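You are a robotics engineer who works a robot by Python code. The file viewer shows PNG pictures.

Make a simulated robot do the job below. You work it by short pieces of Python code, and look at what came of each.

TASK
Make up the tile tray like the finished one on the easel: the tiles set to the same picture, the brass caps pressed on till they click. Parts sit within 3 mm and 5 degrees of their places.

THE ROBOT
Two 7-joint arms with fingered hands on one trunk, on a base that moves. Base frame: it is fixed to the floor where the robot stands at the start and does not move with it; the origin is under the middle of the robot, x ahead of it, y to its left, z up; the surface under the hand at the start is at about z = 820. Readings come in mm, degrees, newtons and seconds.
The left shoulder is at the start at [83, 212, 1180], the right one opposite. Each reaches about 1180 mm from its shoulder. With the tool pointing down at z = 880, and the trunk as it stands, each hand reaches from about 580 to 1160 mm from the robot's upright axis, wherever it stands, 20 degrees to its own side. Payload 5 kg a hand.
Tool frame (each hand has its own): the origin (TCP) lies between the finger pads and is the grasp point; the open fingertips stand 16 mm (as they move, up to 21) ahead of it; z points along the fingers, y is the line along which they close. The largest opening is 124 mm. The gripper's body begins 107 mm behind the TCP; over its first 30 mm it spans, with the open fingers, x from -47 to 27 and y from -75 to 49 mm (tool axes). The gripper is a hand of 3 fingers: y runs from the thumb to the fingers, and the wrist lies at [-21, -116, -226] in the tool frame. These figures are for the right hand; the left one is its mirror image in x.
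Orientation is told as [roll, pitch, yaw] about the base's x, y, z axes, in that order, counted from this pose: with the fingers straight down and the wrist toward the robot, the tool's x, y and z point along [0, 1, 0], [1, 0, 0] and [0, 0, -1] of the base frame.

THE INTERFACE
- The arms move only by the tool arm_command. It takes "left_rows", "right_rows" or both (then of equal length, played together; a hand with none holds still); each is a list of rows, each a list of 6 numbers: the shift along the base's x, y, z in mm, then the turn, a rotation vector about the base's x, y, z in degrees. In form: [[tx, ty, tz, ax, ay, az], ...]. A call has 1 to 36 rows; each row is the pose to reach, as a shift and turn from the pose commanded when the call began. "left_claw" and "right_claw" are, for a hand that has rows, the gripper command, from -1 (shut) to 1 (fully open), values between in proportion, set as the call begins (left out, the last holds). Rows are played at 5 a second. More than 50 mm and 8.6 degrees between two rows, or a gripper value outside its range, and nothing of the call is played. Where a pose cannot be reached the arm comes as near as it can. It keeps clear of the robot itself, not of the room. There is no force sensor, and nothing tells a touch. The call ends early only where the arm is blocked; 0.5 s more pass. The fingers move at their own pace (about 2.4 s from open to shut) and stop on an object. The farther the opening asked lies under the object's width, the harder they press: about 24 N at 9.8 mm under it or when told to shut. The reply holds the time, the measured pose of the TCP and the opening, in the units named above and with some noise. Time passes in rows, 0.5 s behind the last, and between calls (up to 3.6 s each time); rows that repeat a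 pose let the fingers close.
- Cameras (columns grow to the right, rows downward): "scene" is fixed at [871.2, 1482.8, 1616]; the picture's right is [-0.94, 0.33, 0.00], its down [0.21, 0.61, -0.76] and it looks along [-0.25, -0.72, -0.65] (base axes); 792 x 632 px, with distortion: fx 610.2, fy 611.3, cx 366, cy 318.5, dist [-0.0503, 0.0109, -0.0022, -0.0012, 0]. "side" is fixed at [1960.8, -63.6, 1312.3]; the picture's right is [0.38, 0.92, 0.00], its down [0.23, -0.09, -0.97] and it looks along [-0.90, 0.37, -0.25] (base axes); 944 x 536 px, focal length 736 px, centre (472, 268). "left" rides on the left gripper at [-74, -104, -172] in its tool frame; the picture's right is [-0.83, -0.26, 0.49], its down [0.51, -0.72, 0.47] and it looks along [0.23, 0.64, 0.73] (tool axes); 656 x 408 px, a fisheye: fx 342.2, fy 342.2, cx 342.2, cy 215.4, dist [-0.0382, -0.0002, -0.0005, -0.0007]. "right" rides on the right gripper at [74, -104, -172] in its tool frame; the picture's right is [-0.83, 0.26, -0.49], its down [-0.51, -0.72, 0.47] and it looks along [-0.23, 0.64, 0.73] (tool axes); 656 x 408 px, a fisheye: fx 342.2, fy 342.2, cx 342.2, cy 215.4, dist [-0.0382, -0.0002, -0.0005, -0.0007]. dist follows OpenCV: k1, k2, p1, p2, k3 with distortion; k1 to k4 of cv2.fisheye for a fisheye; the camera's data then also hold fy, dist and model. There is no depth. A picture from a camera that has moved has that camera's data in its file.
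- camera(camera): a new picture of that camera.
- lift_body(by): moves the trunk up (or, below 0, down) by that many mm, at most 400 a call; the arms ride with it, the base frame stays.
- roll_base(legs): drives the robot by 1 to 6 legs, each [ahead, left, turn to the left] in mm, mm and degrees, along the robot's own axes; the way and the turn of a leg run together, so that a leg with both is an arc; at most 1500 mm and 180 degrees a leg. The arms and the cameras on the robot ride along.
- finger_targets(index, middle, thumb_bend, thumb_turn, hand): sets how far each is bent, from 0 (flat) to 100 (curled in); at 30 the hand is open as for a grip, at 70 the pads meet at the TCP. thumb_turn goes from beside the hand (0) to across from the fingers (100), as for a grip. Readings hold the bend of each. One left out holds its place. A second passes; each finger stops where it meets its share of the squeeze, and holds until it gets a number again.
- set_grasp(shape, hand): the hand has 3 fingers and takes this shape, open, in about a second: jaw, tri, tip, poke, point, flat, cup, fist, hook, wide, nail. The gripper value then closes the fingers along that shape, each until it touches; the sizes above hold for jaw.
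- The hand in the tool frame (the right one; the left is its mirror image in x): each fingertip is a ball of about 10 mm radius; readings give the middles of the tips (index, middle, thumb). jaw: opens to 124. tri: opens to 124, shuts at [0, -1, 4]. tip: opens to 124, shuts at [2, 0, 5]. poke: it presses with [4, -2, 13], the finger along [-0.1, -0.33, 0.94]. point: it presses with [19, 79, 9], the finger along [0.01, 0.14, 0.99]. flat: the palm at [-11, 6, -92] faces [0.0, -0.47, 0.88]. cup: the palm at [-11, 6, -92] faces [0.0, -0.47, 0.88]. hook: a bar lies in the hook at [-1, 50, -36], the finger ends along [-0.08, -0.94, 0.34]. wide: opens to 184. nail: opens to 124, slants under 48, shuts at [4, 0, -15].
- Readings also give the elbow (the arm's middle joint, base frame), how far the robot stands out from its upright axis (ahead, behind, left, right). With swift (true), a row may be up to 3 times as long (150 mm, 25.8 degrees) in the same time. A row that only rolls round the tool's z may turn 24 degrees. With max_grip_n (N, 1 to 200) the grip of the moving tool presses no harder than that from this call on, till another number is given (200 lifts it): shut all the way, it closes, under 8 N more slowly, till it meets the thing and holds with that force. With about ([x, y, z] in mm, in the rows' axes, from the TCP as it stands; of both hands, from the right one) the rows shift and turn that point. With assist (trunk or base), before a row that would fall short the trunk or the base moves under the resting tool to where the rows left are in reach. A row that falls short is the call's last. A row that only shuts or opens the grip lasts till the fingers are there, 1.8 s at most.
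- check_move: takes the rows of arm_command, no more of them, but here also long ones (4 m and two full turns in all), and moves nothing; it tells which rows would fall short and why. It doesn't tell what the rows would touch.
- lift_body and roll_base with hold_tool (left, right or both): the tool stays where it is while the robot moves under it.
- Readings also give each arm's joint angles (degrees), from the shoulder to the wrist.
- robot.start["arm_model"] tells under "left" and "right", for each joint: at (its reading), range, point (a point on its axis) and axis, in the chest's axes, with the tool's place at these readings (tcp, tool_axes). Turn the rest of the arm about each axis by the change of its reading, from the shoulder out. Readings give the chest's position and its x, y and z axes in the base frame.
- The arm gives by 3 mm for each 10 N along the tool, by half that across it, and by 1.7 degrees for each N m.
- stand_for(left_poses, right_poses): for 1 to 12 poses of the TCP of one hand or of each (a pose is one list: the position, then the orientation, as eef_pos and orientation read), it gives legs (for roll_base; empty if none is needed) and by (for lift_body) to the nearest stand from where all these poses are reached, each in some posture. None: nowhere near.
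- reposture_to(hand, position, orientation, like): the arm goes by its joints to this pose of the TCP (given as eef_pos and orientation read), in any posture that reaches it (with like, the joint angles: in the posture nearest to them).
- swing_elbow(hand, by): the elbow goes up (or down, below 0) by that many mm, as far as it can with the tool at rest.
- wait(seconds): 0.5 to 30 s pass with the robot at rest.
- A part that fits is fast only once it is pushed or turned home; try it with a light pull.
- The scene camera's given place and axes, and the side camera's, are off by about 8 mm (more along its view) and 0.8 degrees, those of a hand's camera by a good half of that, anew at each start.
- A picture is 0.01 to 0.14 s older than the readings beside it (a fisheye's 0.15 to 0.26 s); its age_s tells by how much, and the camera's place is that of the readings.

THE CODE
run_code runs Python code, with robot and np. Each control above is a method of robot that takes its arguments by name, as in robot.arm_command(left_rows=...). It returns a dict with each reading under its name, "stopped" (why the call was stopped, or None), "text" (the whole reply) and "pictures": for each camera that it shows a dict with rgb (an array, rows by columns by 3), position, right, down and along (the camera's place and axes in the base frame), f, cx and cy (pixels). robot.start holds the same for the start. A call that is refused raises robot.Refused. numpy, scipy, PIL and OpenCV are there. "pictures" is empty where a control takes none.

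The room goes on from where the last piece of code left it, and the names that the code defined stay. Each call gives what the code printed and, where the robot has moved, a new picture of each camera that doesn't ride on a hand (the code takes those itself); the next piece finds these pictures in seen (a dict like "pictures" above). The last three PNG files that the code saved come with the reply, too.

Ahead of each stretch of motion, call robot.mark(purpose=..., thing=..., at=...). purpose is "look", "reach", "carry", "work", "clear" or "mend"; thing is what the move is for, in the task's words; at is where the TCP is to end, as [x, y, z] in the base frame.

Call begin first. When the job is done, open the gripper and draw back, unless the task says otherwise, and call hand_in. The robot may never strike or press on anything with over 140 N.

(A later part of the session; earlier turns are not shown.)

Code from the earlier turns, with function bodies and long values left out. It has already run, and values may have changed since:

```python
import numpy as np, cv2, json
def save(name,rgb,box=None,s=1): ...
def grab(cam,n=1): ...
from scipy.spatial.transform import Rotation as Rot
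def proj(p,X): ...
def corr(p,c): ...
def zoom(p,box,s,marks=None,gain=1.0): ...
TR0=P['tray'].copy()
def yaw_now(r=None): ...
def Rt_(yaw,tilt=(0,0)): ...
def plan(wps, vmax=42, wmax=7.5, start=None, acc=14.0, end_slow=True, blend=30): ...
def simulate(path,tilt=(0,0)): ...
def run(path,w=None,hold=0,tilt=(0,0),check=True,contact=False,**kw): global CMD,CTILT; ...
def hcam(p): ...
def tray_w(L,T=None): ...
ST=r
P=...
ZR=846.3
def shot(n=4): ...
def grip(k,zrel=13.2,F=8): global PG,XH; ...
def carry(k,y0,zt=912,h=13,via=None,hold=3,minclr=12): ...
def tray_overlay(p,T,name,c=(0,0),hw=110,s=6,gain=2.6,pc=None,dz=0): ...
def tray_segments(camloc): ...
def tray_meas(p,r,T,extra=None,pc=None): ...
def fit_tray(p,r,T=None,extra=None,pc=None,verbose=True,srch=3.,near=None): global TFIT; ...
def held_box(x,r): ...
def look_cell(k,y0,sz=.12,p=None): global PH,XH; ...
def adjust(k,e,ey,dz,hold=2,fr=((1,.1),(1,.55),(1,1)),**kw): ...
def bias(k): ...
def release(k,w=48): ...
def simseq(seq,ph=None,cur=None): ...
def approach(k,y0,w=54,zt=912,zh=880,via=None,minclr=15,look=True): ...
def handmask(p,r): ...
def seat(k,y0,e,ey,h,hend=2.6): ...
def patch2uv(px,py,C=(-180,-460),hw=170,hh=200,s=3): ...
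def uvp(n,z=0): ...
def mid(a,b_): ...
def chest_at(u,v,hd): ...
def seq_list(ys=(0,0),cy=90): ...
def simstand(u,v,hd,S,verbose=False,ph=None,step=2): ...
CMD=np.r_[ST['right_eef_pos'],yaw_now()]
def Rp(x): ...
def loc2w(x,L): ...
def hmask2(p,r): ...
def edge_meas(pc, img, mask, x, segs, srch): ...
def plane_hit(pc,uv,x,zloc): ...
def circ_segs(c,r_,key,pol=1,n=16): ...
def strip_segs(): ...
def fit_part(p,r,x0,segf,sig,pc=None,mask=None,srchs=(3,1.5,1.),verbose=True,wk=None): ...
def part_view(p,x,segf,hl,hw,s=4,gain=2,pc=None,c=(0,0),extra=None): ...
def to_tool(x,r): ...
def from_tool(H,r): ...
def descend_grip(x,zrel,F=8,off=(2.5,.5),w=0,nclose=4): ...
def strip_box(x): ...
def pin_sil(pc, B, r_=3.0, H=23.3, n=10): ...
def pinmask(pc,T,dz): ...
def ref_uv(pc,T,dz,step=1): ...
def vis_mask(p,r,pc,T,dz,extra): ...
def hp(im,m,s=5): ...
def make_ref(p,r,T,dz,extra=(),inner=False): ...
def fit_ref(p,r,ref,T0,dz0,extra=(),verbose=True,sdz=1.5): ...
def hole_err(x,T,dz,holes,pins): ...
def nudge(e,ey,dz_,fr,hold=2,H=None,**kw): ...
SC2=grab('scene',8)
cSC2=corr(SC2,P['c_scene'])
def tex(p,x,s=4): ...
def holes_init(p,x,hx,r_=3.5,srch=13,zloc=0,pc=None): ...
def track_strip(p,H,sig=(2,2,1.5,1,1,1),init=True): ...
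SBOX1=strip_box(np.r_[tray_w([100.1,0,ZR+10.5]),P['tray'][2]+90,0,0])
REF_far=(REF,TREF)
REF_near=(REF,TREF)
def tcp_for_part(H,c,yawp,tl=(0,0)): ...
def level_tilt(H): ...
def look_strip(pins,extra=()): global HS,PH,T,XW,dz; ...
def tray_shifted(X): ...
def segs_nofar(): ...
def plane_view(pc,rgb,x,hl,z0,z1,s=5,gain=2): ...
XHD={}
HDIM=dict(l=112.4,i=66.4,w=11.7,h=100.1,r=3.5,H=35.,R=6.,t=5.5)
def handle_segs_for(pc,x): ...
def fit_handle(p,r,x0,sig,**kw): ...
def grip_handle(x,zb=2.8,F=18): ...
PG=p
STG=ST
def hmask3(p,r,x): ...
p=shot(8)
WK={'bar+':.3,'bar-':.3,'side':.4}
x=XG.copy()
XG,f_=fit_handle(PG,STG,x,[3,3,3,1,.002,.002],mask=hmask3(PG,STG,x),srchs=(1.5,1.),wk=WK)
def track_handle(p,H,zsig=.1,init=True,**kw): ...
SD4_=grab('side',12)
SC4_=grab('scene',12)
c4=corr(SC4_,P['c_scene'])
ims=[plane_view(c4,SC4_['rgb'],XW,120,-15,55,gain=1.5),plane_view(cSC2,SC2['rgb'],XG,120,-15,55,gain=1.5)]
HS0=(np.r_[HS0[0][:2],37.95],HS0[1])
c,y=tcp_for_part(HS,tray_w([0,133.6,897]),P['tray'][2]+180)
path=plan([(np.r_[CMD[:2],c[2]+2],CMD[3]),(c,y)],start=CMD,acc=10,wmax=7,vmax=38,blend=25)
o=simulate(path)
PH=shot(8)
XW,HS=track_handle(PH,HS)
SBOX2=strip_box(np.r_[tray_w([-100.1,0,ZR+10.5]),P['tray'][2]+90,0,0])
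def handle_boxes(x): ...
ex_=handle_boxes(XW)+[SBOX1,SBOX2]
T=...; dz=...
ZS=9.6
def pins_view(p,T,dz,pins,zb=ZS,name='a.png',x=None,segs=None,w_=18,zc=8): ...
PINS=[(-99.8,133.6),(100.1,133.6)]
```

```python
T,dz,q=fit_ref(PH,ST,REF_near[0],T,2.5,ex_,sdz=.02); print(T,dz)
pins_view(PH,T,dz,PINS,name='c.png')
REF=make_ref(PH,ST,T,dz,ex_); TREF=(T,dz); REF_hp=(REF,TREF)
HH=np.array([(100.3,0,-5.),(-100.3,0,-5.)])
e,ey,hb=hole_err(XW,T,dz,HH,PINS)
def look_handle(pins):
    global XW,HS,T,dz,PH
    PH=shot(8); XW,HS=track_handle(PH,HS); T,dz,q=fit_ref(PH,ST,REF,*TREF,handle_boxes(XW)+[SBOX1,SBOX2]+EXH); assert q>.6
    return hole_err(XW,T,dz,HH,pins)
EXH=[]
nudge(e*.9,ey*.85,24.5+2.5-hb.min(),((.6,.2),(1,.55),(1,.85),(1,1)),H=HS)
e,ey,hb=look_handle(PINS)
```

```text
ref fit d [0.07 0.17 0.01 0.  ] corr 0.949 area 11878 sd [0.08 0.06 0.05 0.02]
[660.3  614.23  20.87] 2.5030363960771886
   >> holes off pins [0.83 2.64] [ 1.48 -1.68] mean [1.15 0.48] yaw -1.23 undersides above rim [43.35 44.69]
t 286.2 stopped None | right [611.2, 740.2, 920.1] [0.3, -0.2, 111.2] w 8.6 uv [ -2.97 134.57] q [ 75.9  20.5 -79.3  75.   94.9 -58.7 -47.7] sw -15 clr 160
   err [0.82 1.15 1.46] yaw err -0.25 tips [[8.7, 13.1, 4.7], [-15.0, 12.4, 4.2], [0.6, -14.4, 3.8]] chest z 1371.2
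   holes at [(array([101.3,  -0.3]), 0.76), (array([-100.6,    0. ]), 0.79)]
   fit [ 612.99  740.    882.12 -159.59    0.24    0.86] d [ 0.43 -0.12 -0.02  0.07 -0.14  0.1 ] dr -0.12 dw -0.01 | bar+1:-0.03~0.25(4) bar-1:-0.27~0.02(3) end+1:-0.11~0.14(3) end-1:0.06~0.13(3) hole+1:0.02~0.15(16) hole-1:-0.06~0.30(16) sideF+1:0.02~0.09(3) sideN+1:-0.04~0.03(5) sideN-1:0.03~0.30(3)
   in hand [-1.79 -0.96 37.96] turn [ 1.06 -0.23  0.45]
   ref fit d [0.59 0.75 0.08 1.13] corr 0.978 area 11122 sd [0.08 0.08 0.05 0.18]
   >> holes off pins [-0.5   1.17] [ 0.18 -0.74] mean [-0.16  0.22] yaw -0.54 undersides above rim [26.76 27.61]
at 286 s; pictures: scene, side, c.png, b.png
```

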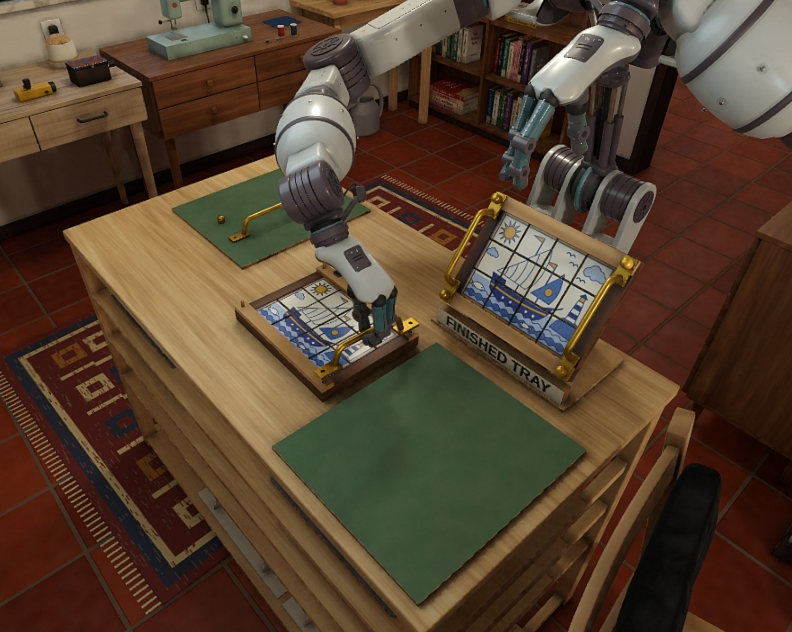

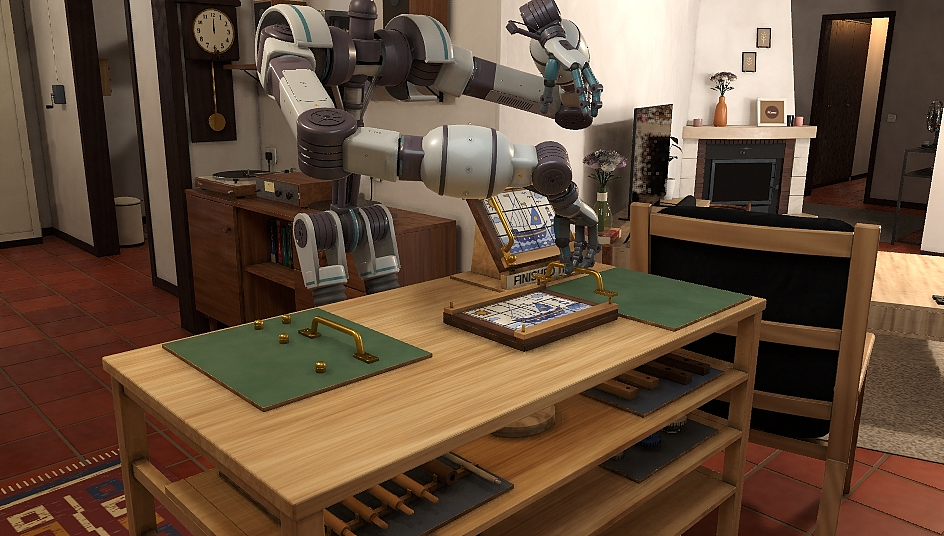

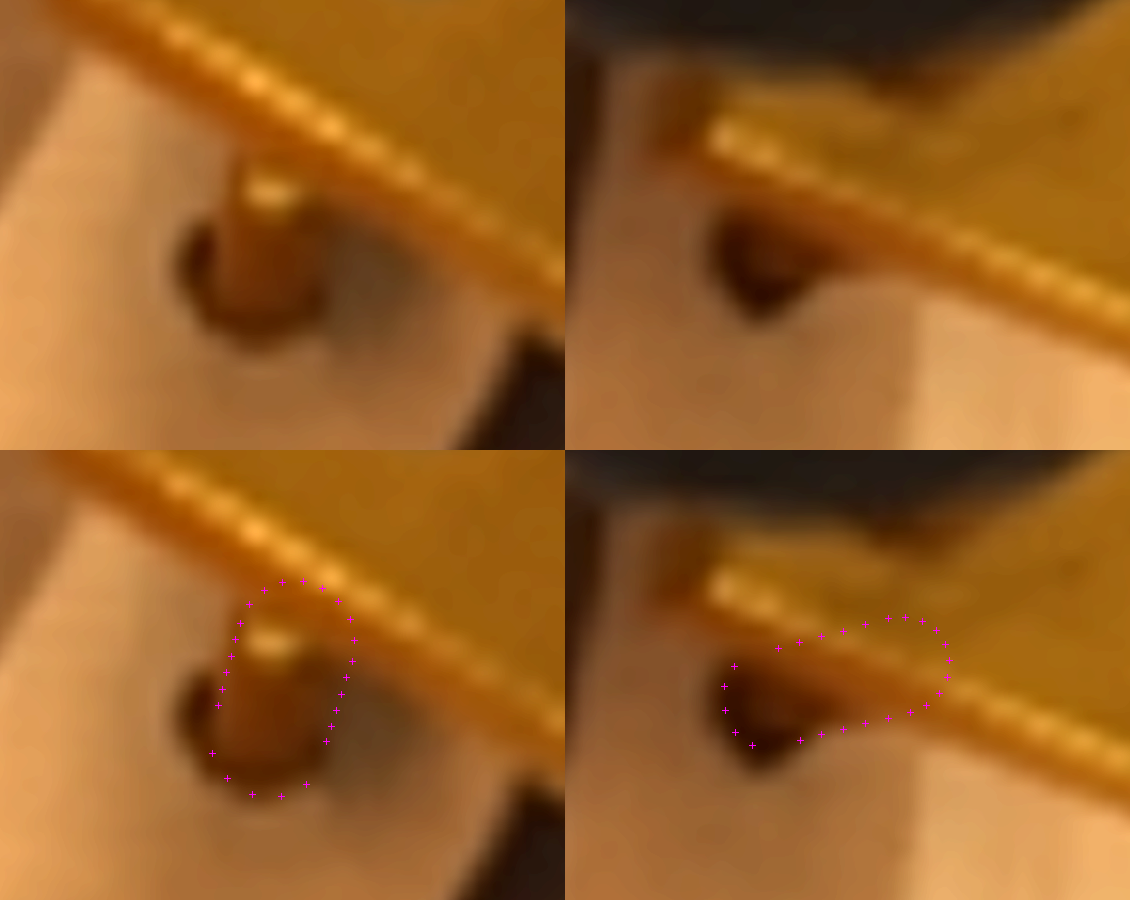

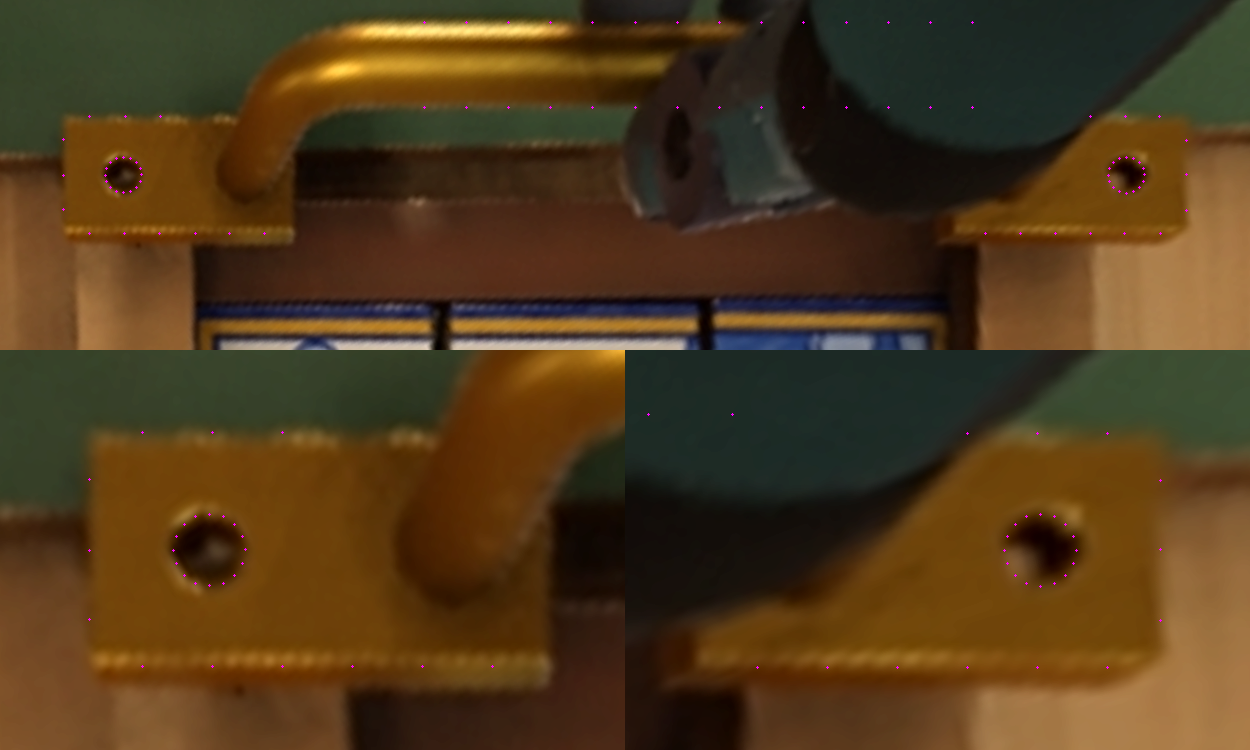

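```python
nudge(np.array([0,.2]),-.45,-6,((.7,0),(1,.1),(1,.4),(1,.7),(1,1)),H=HS)
e,ey,hb=look_handle(PINS)
```

```text
t 287.7 stopped None | right [611.2, 740.5, 912.1] [0.4, -0.3, 111.7] w 8.5 uv [ -2.87 134.85] q [ 75.4  20.2 -79.2  74.2  95.1 -58.8 -49. ] sw -15 clr 158
   err [ 0.75  1.65 -0.54] yaw err -0.20 tips [[8.7, 13.1, 4.7], [-15.0, 12.4, 4.2], [0.6, -14.4, 3.8]] chest z 1371.2
   holes at [(array([101. ,  -0.7]), 0.56), (array([-100. ,   -0.7]), 1.04)]
   fit [ 612.44  740.48  874.12 -158.87    0.01    0.13] d [ 0.24 -0.32 -0.02  0.22 -0.13 -0.63] dr -0.20 dw -0.03 | bar+1:-0.03~0.10(4) bar-1:-0.21~0.02(3) end+1:-0.13~0.20(3) end-1:-0.02~0.09(3) hole+1:-0.00~0.16(16) hole-1:0.05~0.24(16) sideF+1:0.07~0.04(3) sideN+1:-0.08~0.06(6) sideN-1:-0.10~0.12(3)
   in hand [-1.41 -0.68 37.96] turn [ 0.42 -0.11  0.23]
   ref fit d [-0.82  1.38  0.06 -1.04] corr 0.977 area 10883 sd [0.08 0.08 0.05 0.18]
   >> holes off pins [ 0.17 -0.53] [0.86 0.17] mean [ 0.52 -0.18] yaw 0.20 undersides above rim [21.35 21.38]
at 288 s; pictures: scene, side, b.png
```

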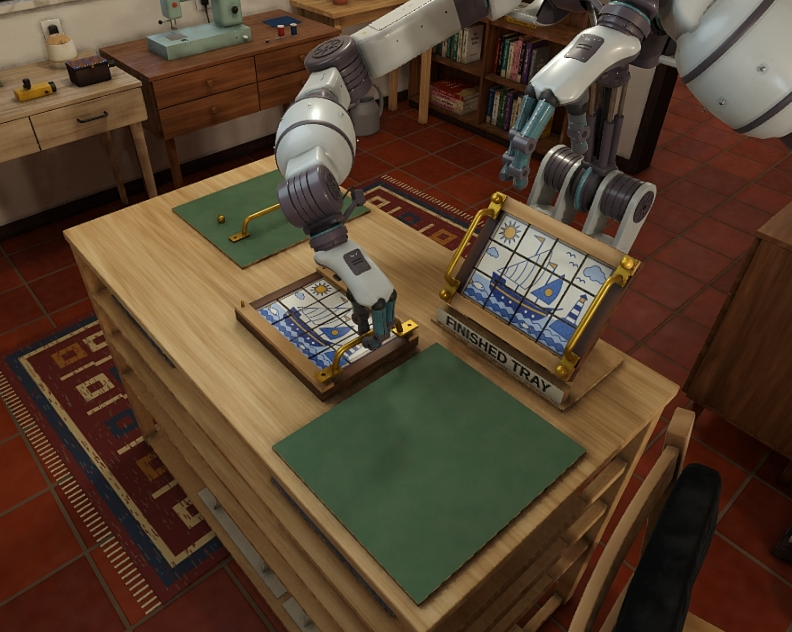

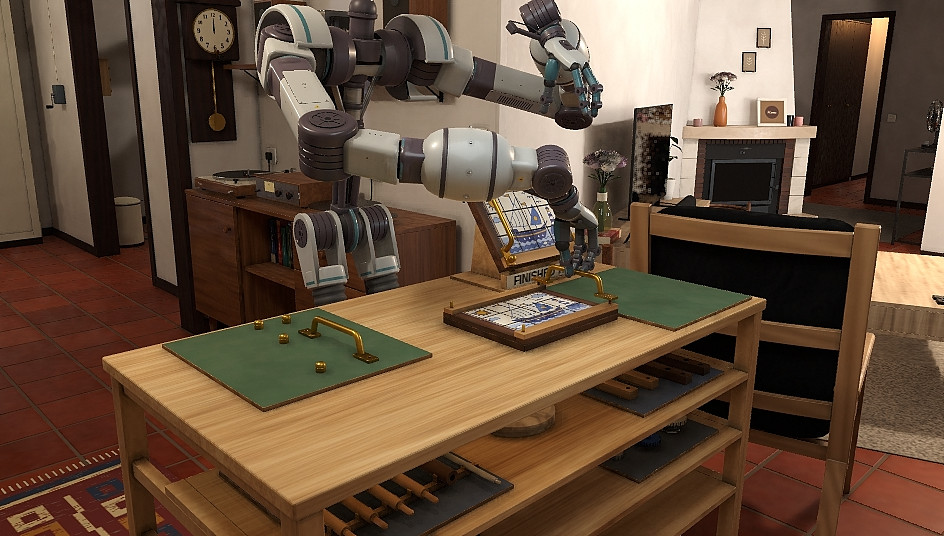

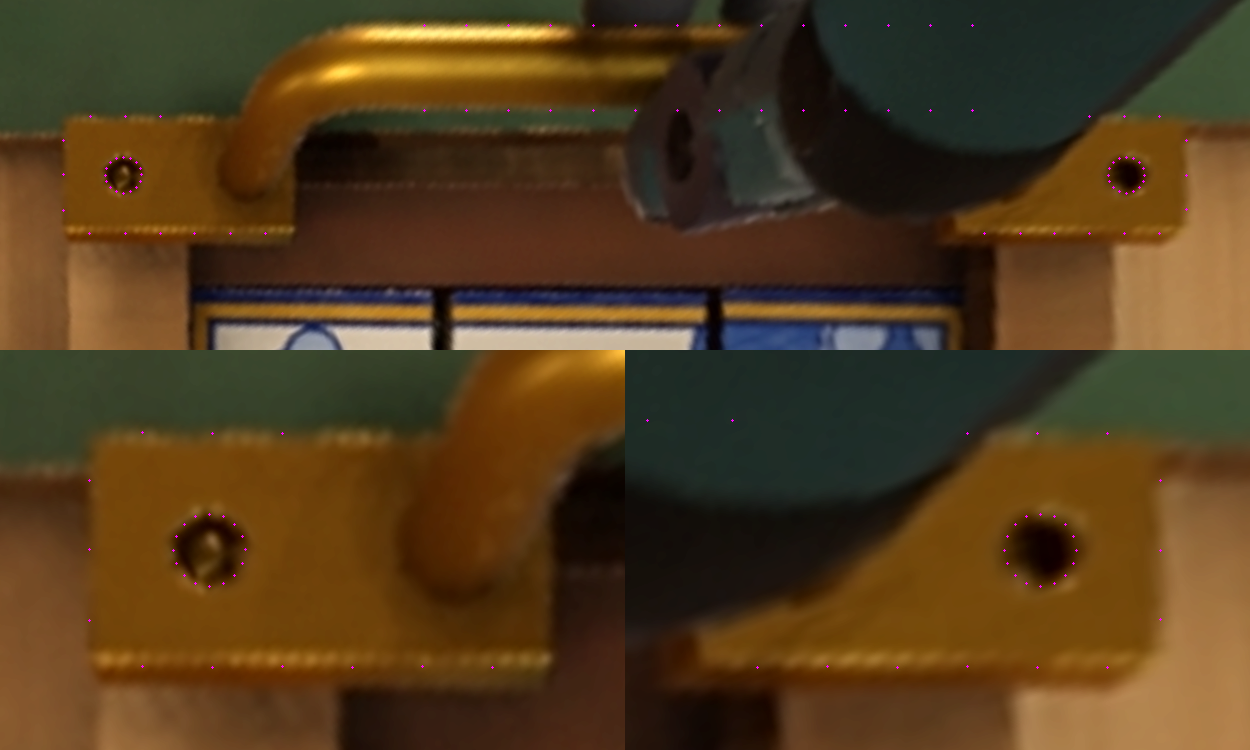

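```python
nudge(np.array([.3,-.1]),.1,-11.3,((1,.15),(1,.42),(1,.7),(1,.9),(1,1)),H=HS)
PH=shot(8); XW,HS=track_handle(PH,HS,init=False,hole=.2); T,dz,q=fit_ref(PH,ST,REF,*TREF,handle_boxes(XW)+[SBOX1,SBOX2]); e,ey,hb=hole_err(XW,T,dz,HH,PINS)
save('a.png',zoom(PH,(130,170,490,408),3.5,gain=1.8))
```

```text
t 289.5 stopped None | right [608.8, 739.6, 899.7] [0.2, -0.3, 111.7] w 8.8 uv [ -5.43 134.86] q [ 74.7  20.1 -79.2  73.7  94.7 -58.4 -49.5] sw -15 clr 155
   err [-1.34  0.76 -1.64] yaw err -0.10 tips [[8.7, 13.1, 4.7], [-14.4, 12.6, 4.1], [0.6, -14.4, 3.8]] chest z 1371.2
   fit [ 610.27  739.67  861.74 -158.46    0.34    0.25] d [0.11 0.05 0.   0.41 0.13 0.12] dr -0.00 dw -0.03 | bar+1:0.08~0.10(4) bar-1:-0.06~0.19(3) end+1:-0.05~0.28(3) end-1:-0.11~0.17(3) hole+1:-0.05~0.51(15) hole-1:-0.00~0.43(15) sideF+1:-0.19~0.09(3) sideN+1:-0.04~0.07(6) sideN-1:0.05~0.08(3)
   in hand [-1.52 -0.67 37.95] turn [ 0.55 -0.24 -0.19]
   ref fit d [-2.14  0.1   0.12 -3.01] corr 0.975 area 10232 sd [0.09 0.09 0.05 0.18]
   >> holes off pins [-0.29 -0.4 ] [0.4  1.54] mean [0.05 0.57] yaw 0.56 undersides above rim [10.35 11.55]
at 289 s; pictures: scene, side, b.png, a.png
```

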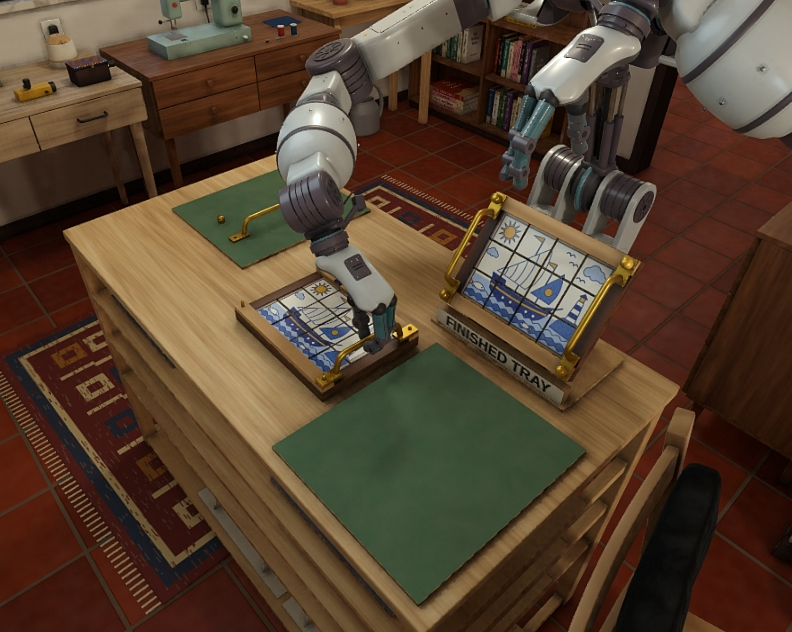

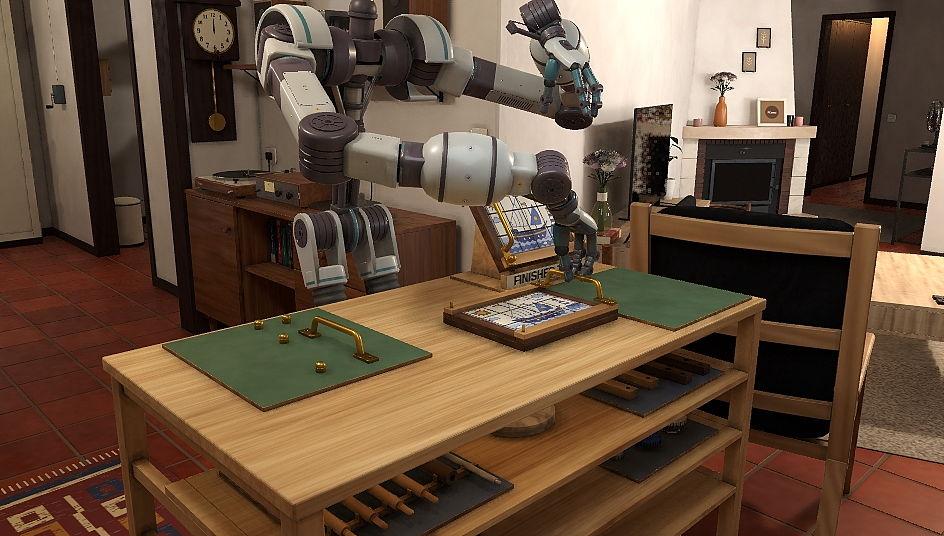

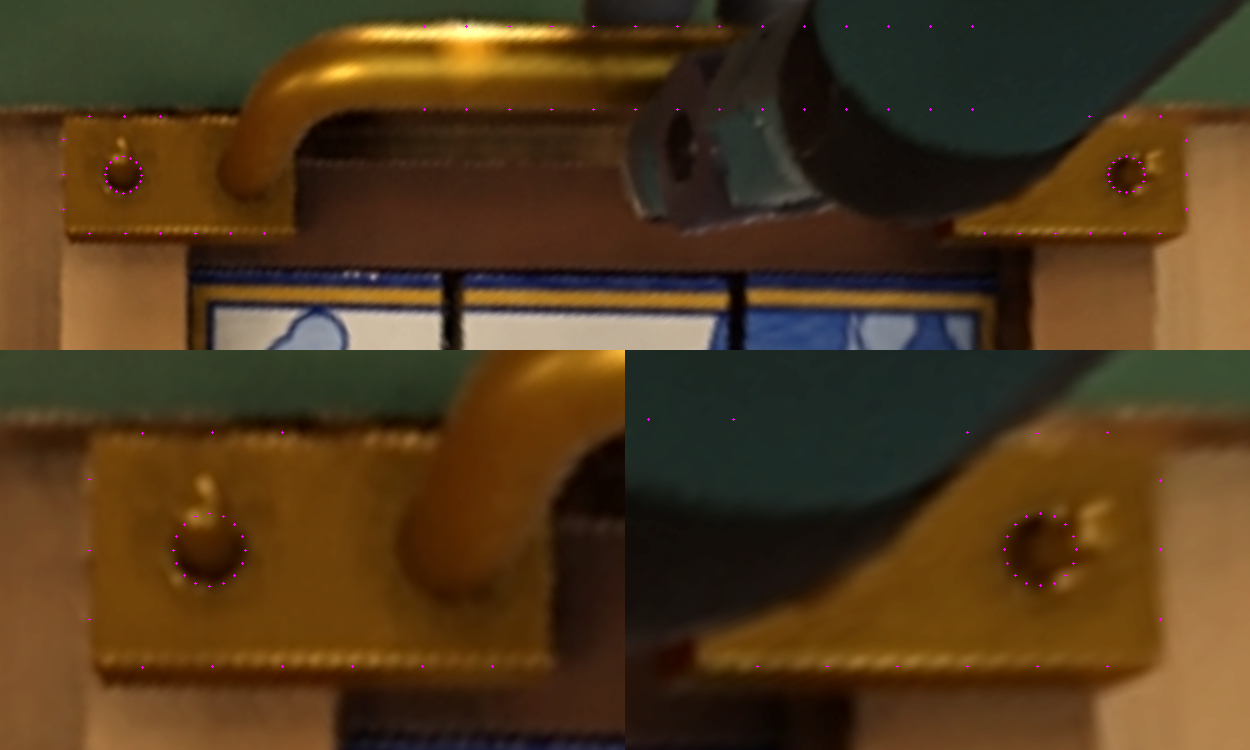

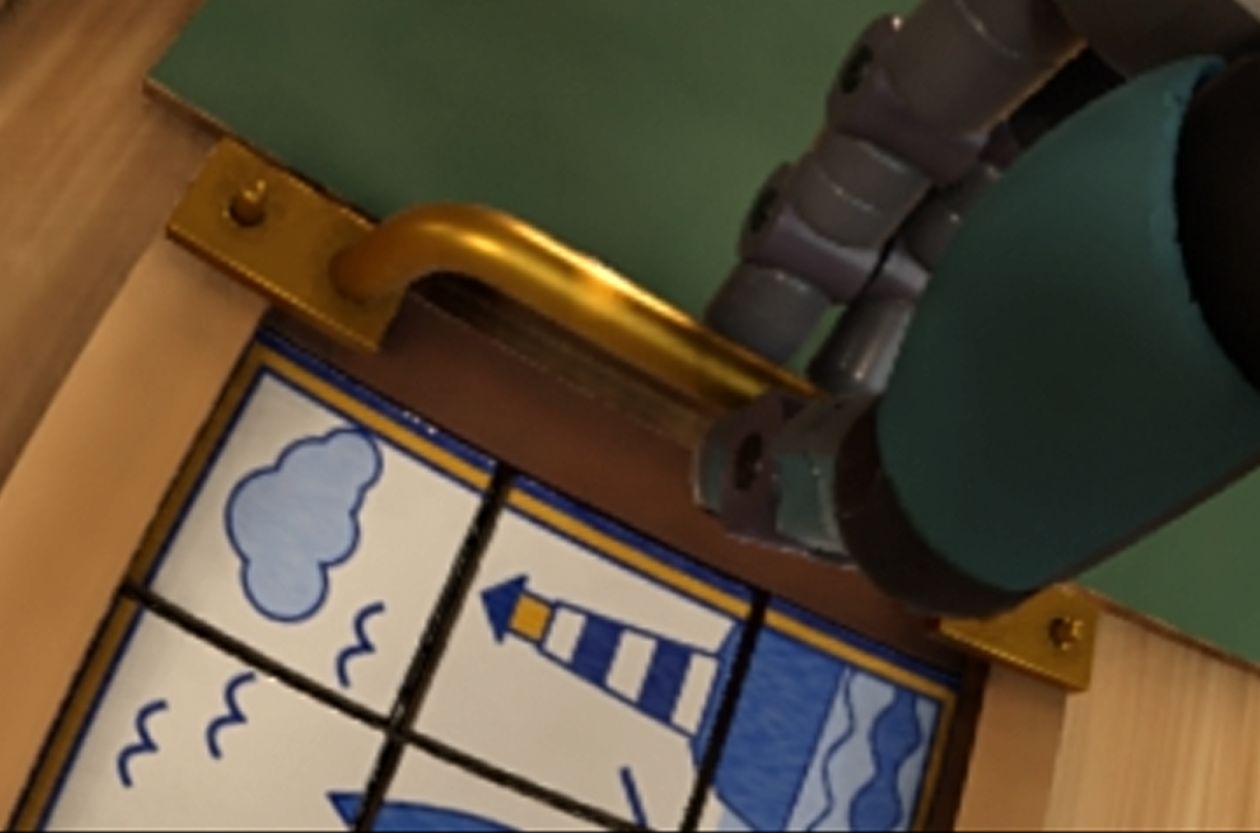

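```python
robot.mark(purpose='clear',thing='brass handle',at=[float(CMD[0]),float(CMD[1]),940.])
run(np.array([CMD]*3),w=34,contact=True,check=False)
p=shot(8); PH1=p; STH1=ST; save('c.png',zoom(p,(130,170,490,408),3.5,gain=1.8))
x=XHD['hA']; y=(x[3]-90-TR0[2]+110)%360-110; g=x[:3]*[1,1,0]+Rt_(y)@[2.5,.5,0]
robot.mark(purpose='reach',thing='second brass handle',at=[float(g[0]),float(g[1]),872.])
path=plan([(np.r_[CMD[:2],945],CMD[3]),(g+[0,0,925],y),(g+[0,0,900],y)],start=CMD,wmax=8.2,blend=15); o=simulate(path); assert o[:,0].min()>25
print(np.round(path[:6]-CMD,1))
r=run(path,hold=2,contact=True)
p=shot(8); PA=p; STA=ST
x=holes_init(p,x,HDIM['h'],srch=6)
XHA,f_=fit_handle(PA,STA,x+[0,0,1,0,0,0],[3,3,.3,1,.05,.05],srchs=(2.5,1.5,1.))
save('b.png',part_view(PA,XHA,f_,125,35,s=5,gain=2)); save('a.png',zoom(p,(0,0,656,408),2,gain=1.6))
```

```text
t 290.5 stopped None | right [608.8, 739.6, 899.6] [0.2, -0.3, 111.7] w 24.3 uv [ -5.43 134.86] q [ 74.7  20.  -79.2  73.7  94.8 -58.4 -49.6] sw -15 clr 155
   err [-1.34  0.76 -1.74] yaw err -0.10 tips [[8.5, 21.8, 5.4], [-15.3, 21.5, 3.5], [-0.1, -23.3, 2.9]] chest z 1371.2
sim rows 18 min-norm: clr 139 mar 43 sw -15..2 end 2 err 0.0003 | fixed swivel: clr 139 mar 33
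[[   0.     0.     8.2    0. ]
 [   0.    -0.1   30.2    0. ]
 [   3.4  -27.8   42.6    0.1]
 [   8.4  -68.6   41.1    0.1]
 [  13.4 -109.4   39.6    0.2]
 [  18.5 -150.2   38.1    0.3]]
t 294.7 stopped None | right [676.0, 201.0, 900.4] [-0.1, -0.1, 112.7] w 35.2 uv [-134.5  -392.34] q [ 63.5  66.  -70.   83.8 115.8 -70.5 -88.9] sw 1 clr 444
   err [-0.44  1.35  0.4 ] yaw err -0.16 tips [[7.9, 27.1, 4.5], [-14.7, 26.5, 3.4], [0.3, -28.5, 3.5]] chest z 1373.0
   holes at [(array([101.3,  -0.3]), 1.5), (array([-96.6,  -4. ]), 0.02)]
   fit [678.45 199.81 834.8  202.79   0.02  -0.04] d [-0.48 -0.35 -0.2  -0.07  0.02 -0.04] dr -0.04 dw -0.24 | bar+1:-0.17~0.08(6) bar-1:-0.22~0.07(8) end+1:-0.18~0.03(3) end-1:0.28~0.00(1) hole+1:0.01~0.13(16) sideF+1:0.13~0.06(3) sideN+1:-0.05~0.08(6) sideN-1:-0.51~0.40(5)
at 295 s; pictures: scene, side, c.png, b.png, a.png
```

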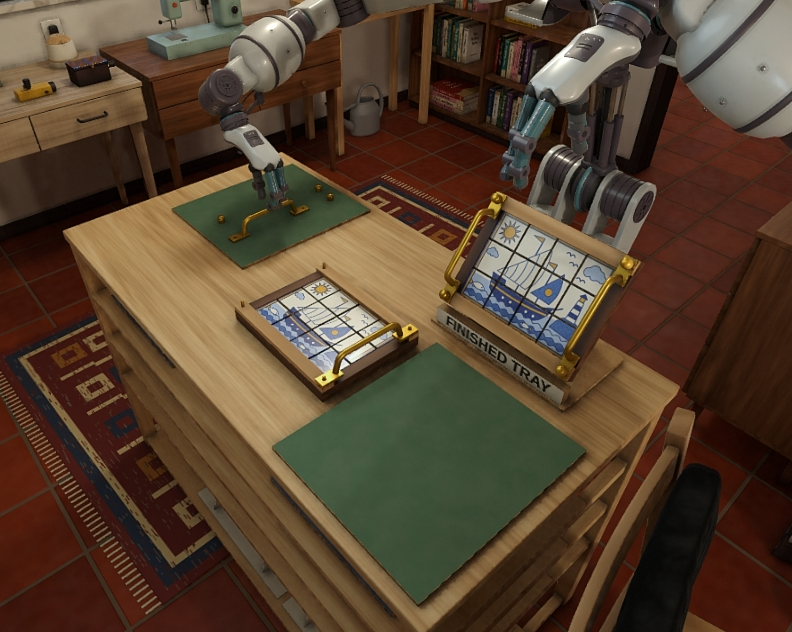

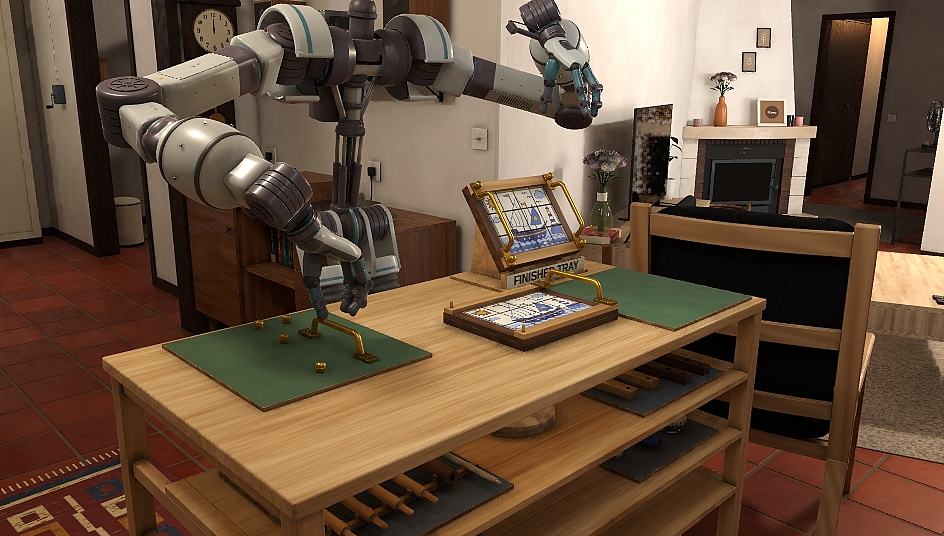

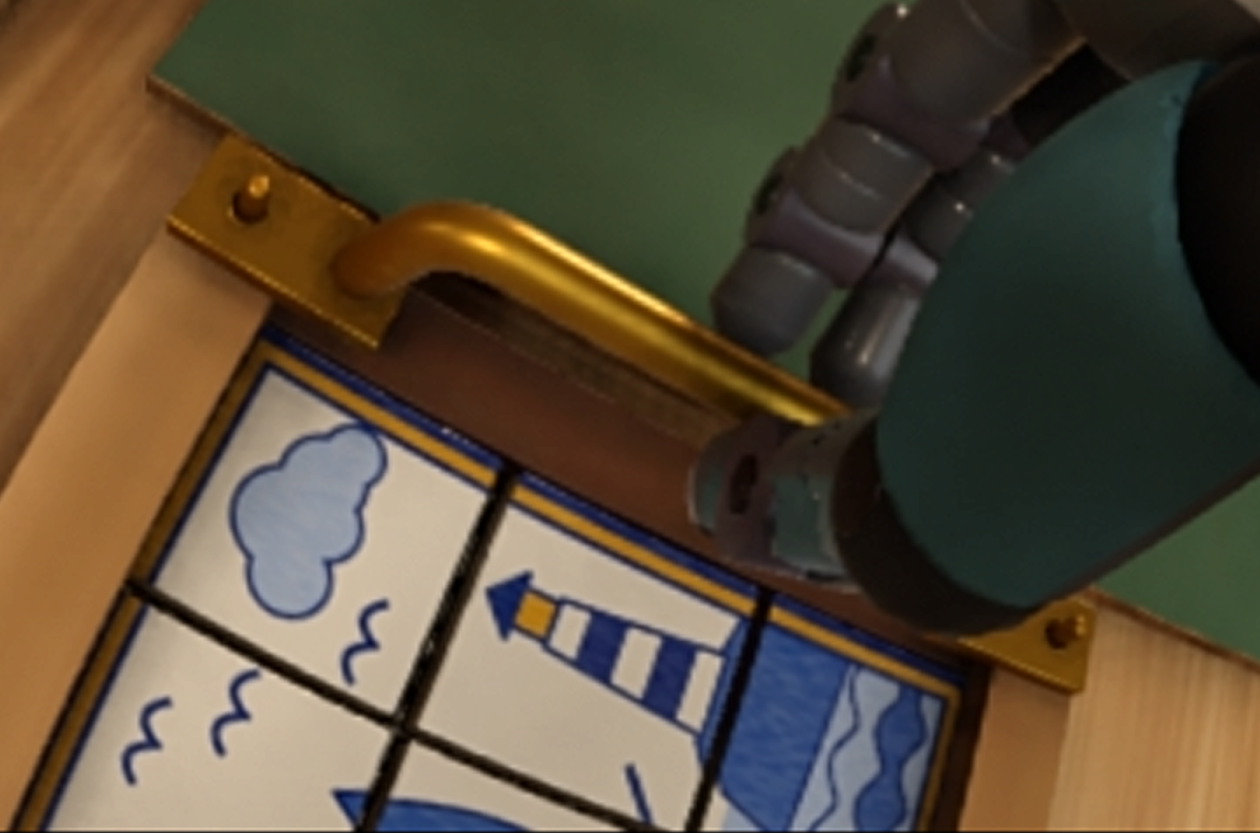

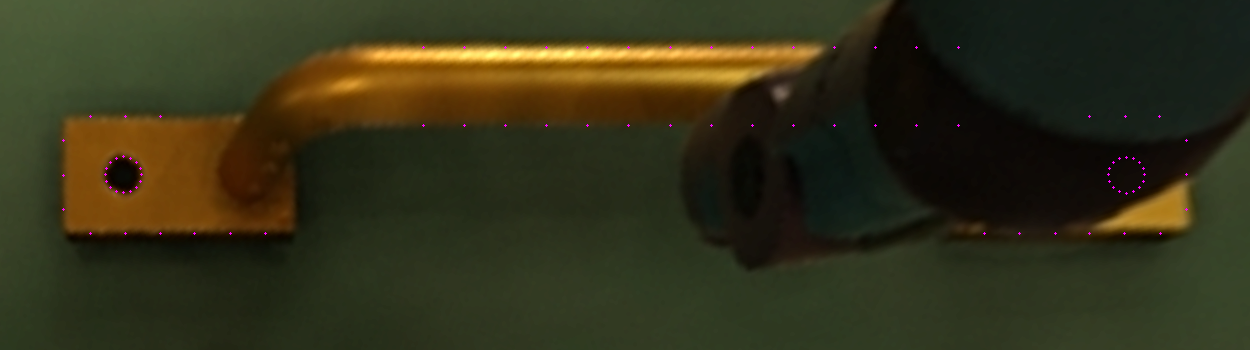

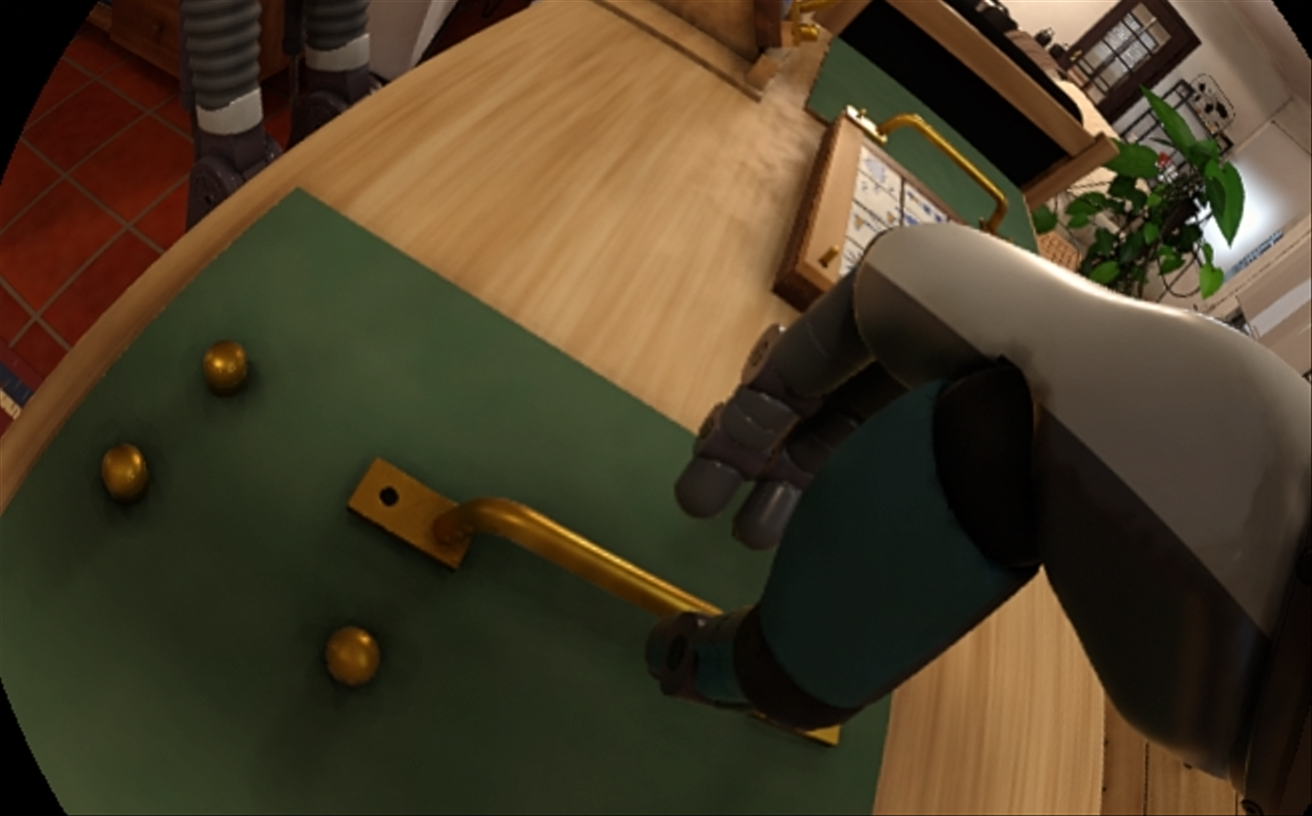

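```python
def grip_handle(x,zb=2.6,F=18):
    y=(x[3]-90-TR0[2]+110)%360-110
    g=x[:3]+[0,0,HDIM['H']+zb]+Rt_(y)@[2.5,0,0]; d=np.r_[g-ST['right_eef_pos'],y-yaw_now()]; print('move',d); assert abs(d[3])<8 and np.linalg.norm(d[:2])<8
    run(np.array([CMD+d*[a,a,b_,a] for a,b_ in [(.6,.2),(1,.5),(1,.8),(1,1)]]),contact=True,check=False,w=24)
    run(np.array([CMD]*5),w=0,contact=True,check=False,max_grip_n=F)
grip_handle(XHA)
p=shot(8); PG=p; STG=ST; print(ST['right_bend'])
x=holes_init(p,XHA,HDIM['h'],srch=7); x[4:]=0
XG,f_=fit_handle(PG,STG,x,[3,3,3,1,.002,1],mask=hmask3(PG,STG,x),srchs=(2.2,1.5,1.),wk=WK); HS0=to_tool(XG,STG); HS=HS0; print(HS0[0])
save('b.png',np.vstack([part_view(p,XG,f_,125,35,s=5,gain=2),np.hstack([part_view(p,XG,f_,31.25,20,s=10,c=(sg*90,0),gain=2) for sg in (1,-1)])]))
```

```text
move [  0.15  -2.15 -28.4    0.09]
t 296.0 stopped None | right [677.2, 199.5, 871.8] [0.0, -0.1, 112.6] w 23.7 uv [-133.91 -394.17] q [ 61.6  64.6 -69.9  81.4 115.5 -69.5 -91. ] sw 2 clr 445
   err [0.62 2.   0.2 ] yaw err -0.35 tips [[8.2, 22.1, 4.5], [-15.2, 21.9, 4.6], [0.1, -23.1, 4.1]] chest z 1373.0
t 297.4 stopped None | right [677.3, 199.6, 871.4] [0.0, -0.1, 113.2] w 8.7 uv [-133.78 -394.11] q [ 61.6  64.5 -69.9  81.2 115.5 -69.8 -91.4] sw 2 clr 445
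   err [ 0.72  2.1  -0.2 ] yaw err 0.25 tips [[9.5, 12.8, 4.7], [-14.7, 14.4, 4.4], [0.0, -12.5, 4.2]] chest z 1372.0
[68.0, 67.0, 67.0, 100.0]
   holes at [(array([100.3,  -0.3]), 1.56), (array([-100.6,   -1.3]), 1.0)]
   fit [678.41 200.58 835.15 203.08   0.    -0.07] d [ 0.13 -0.06  0.35  0.01  0.   -0.07] dr -0.14 dw -0.10 | bar+1:-0.08~0.04(4) bar-1:-0.12~0.01(3) end+1:-0.21~0.02(3) end-1:0.10~0.12(3) hole+1:0.04~0.16(16) hole-1:-0.06~0.18(16) sideF+1:-0.14~0.07(3) sideN+1:-0.09~0.03(6) sideN-1:-0.02~0.02(3)
[-1.41  0.4  36.25]
at 297 s; pictures: scene, side, b.png
```

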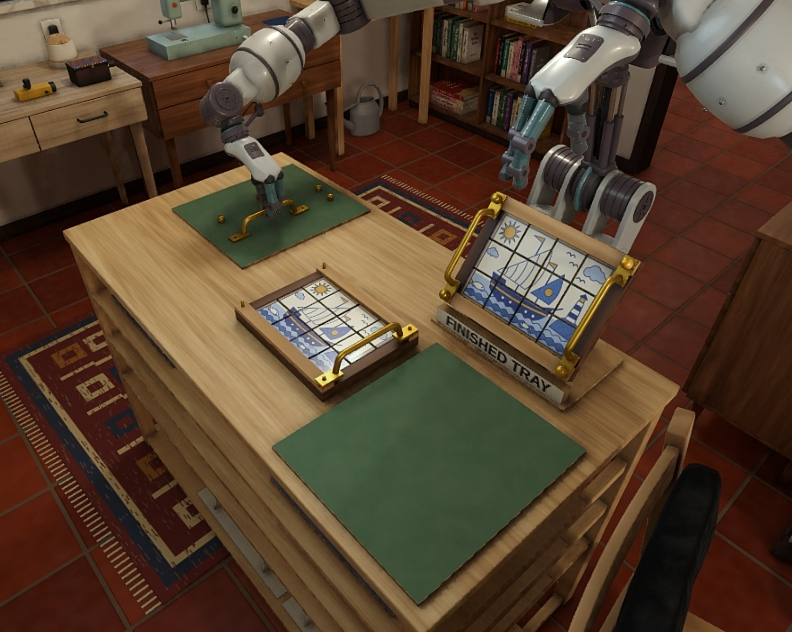

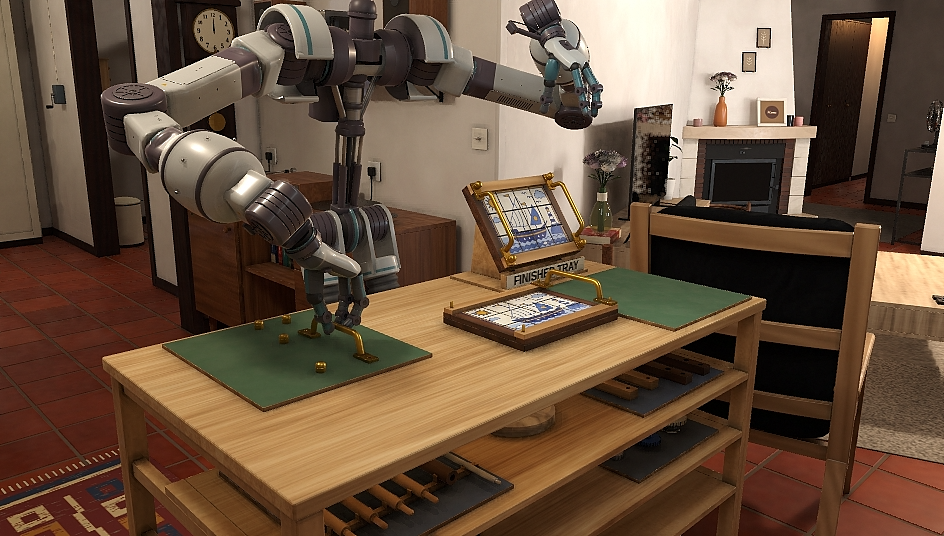

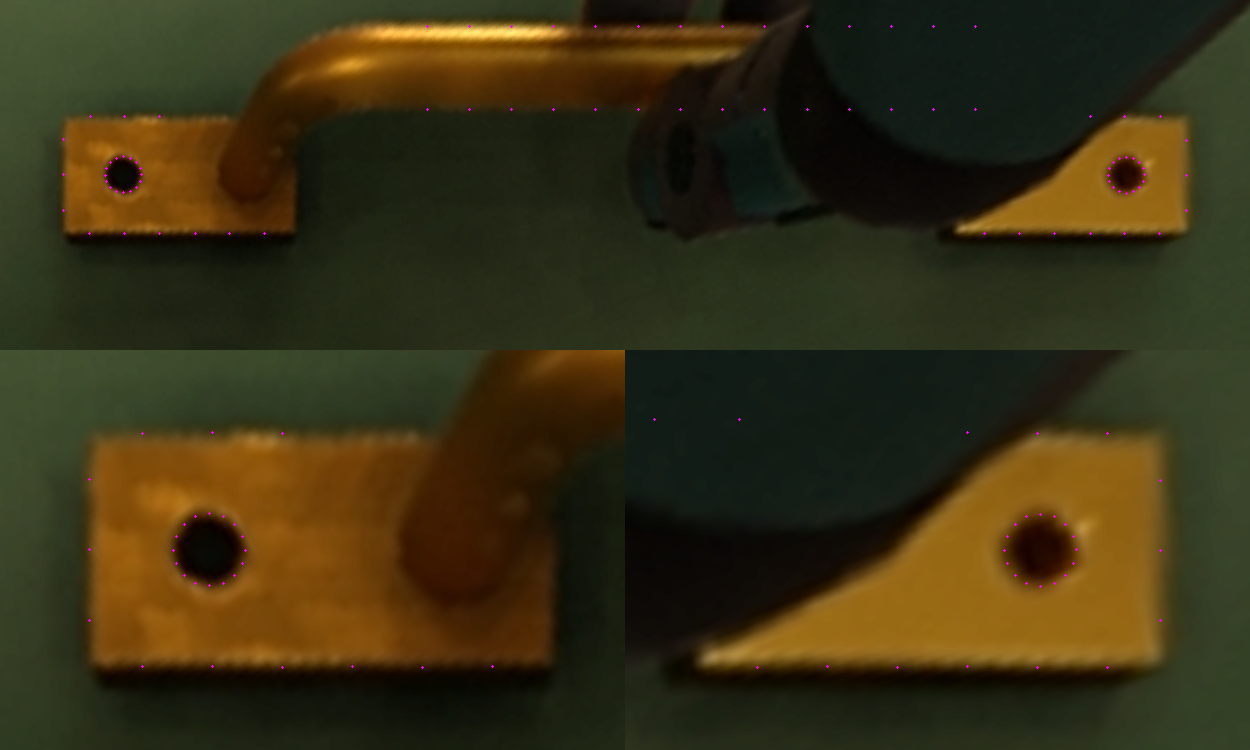

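```python
c,y=tcp_for_part(HS,tray_w([0,-133.6,903]),P['tray'][2]+180); print(c,y)
robot.mark(purpose='carry',thing='second brass handle',at=[float(c[0]),float(c[1]),899.])
path=plan([(np.r_[CMD[:2],c[2]],CMD[3]),(c,y)],start=CMD,acc=9,wmax=7,vmax=38,blend=30); o=simulate(path); assert o[:,0].min()>20
r=run(path,hold=3,contact=True)
PH=shot(8); PR=PH; STR=ST; XW,HS=track_handle(PH,HS,zsig=.25)
save('c.png',zoom(PH,(0,0,656,408),2,gain=1.6))
XH1=np.r_[tray_w([0,133.6,ZR+15]),P['tray'][2]+180,0,0]; EXH=handle_boxes(XH1)
ex_=handle_boxes(XW)+[SBOX1,SBOX2]+EXH
T,dz,q=fit_ref(PH,ST,REF_near[0],P['tray'],1.,ex_); print(T,dz)
PINS=[(-99.8,-133.4),(100.1,-133.5)]
pins_view(PH,T,dz,PINS)
```

```text
[706.93 489.43 939.25] 90.14367002034663
sim rows 14 min-norm: clr 259 mar 42 sw -11..2 end -11 err 0.0003 | fixed swivel: clr 259 mar 44
t 301.0 stopped None | right [710.6, 490.0, 940.4] [0.2, 0.2, 110.8] w 8.7 uv [   0.78 -134.63] q [ 74.6  42.  -74.2  78.9 105.4 -66.8 -65.4] sw -10 clr 261
   err [3.67 0.57 1.15] yaw err -0.21 tips [[9.5, 12.8, 4.7], [-15.9, 14.7, 4.0], [0.0, -12.5, 4.2]] chest z 1372.5
   holes at [(array([101.6,   0. ]), 0.31), (array([-100.3,   -0.3]), 0.85)]
   fit [ 711.73  490.02  903.88 -158.78   -0.42    1.52] d [ 0.71 -0.62 -0.27  0.44 -0.22  1.29] dr -0.08 dw -0.15 | bar+1:0.02~0.02(4) bar-1:-0.49~0.46(3) end+1:-0.09~0.03(3) end-1:0.07~0.17(3) hole+1:0.02~0.37(16) hole-1:-0.10~0.34(15) sideF+1:-0.14~0.12(3) sideN+1:-0.11~0.06(6) sideN-1:0.06~0.15(3)
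   in hand [-1.19 -0.26 36.52] turn [ 1.29  0.22 -0.53]
   ref fit d [ 1.79 -2.72  0.06  0.7 ] corr 0.857 area 13601 sd [0.11 0.33 0.07 0.29]
[662.25 612.41  20.95] 1.6994772838004366
at 301 s; pictures: scene, side, b.png, c.png, a.png
```

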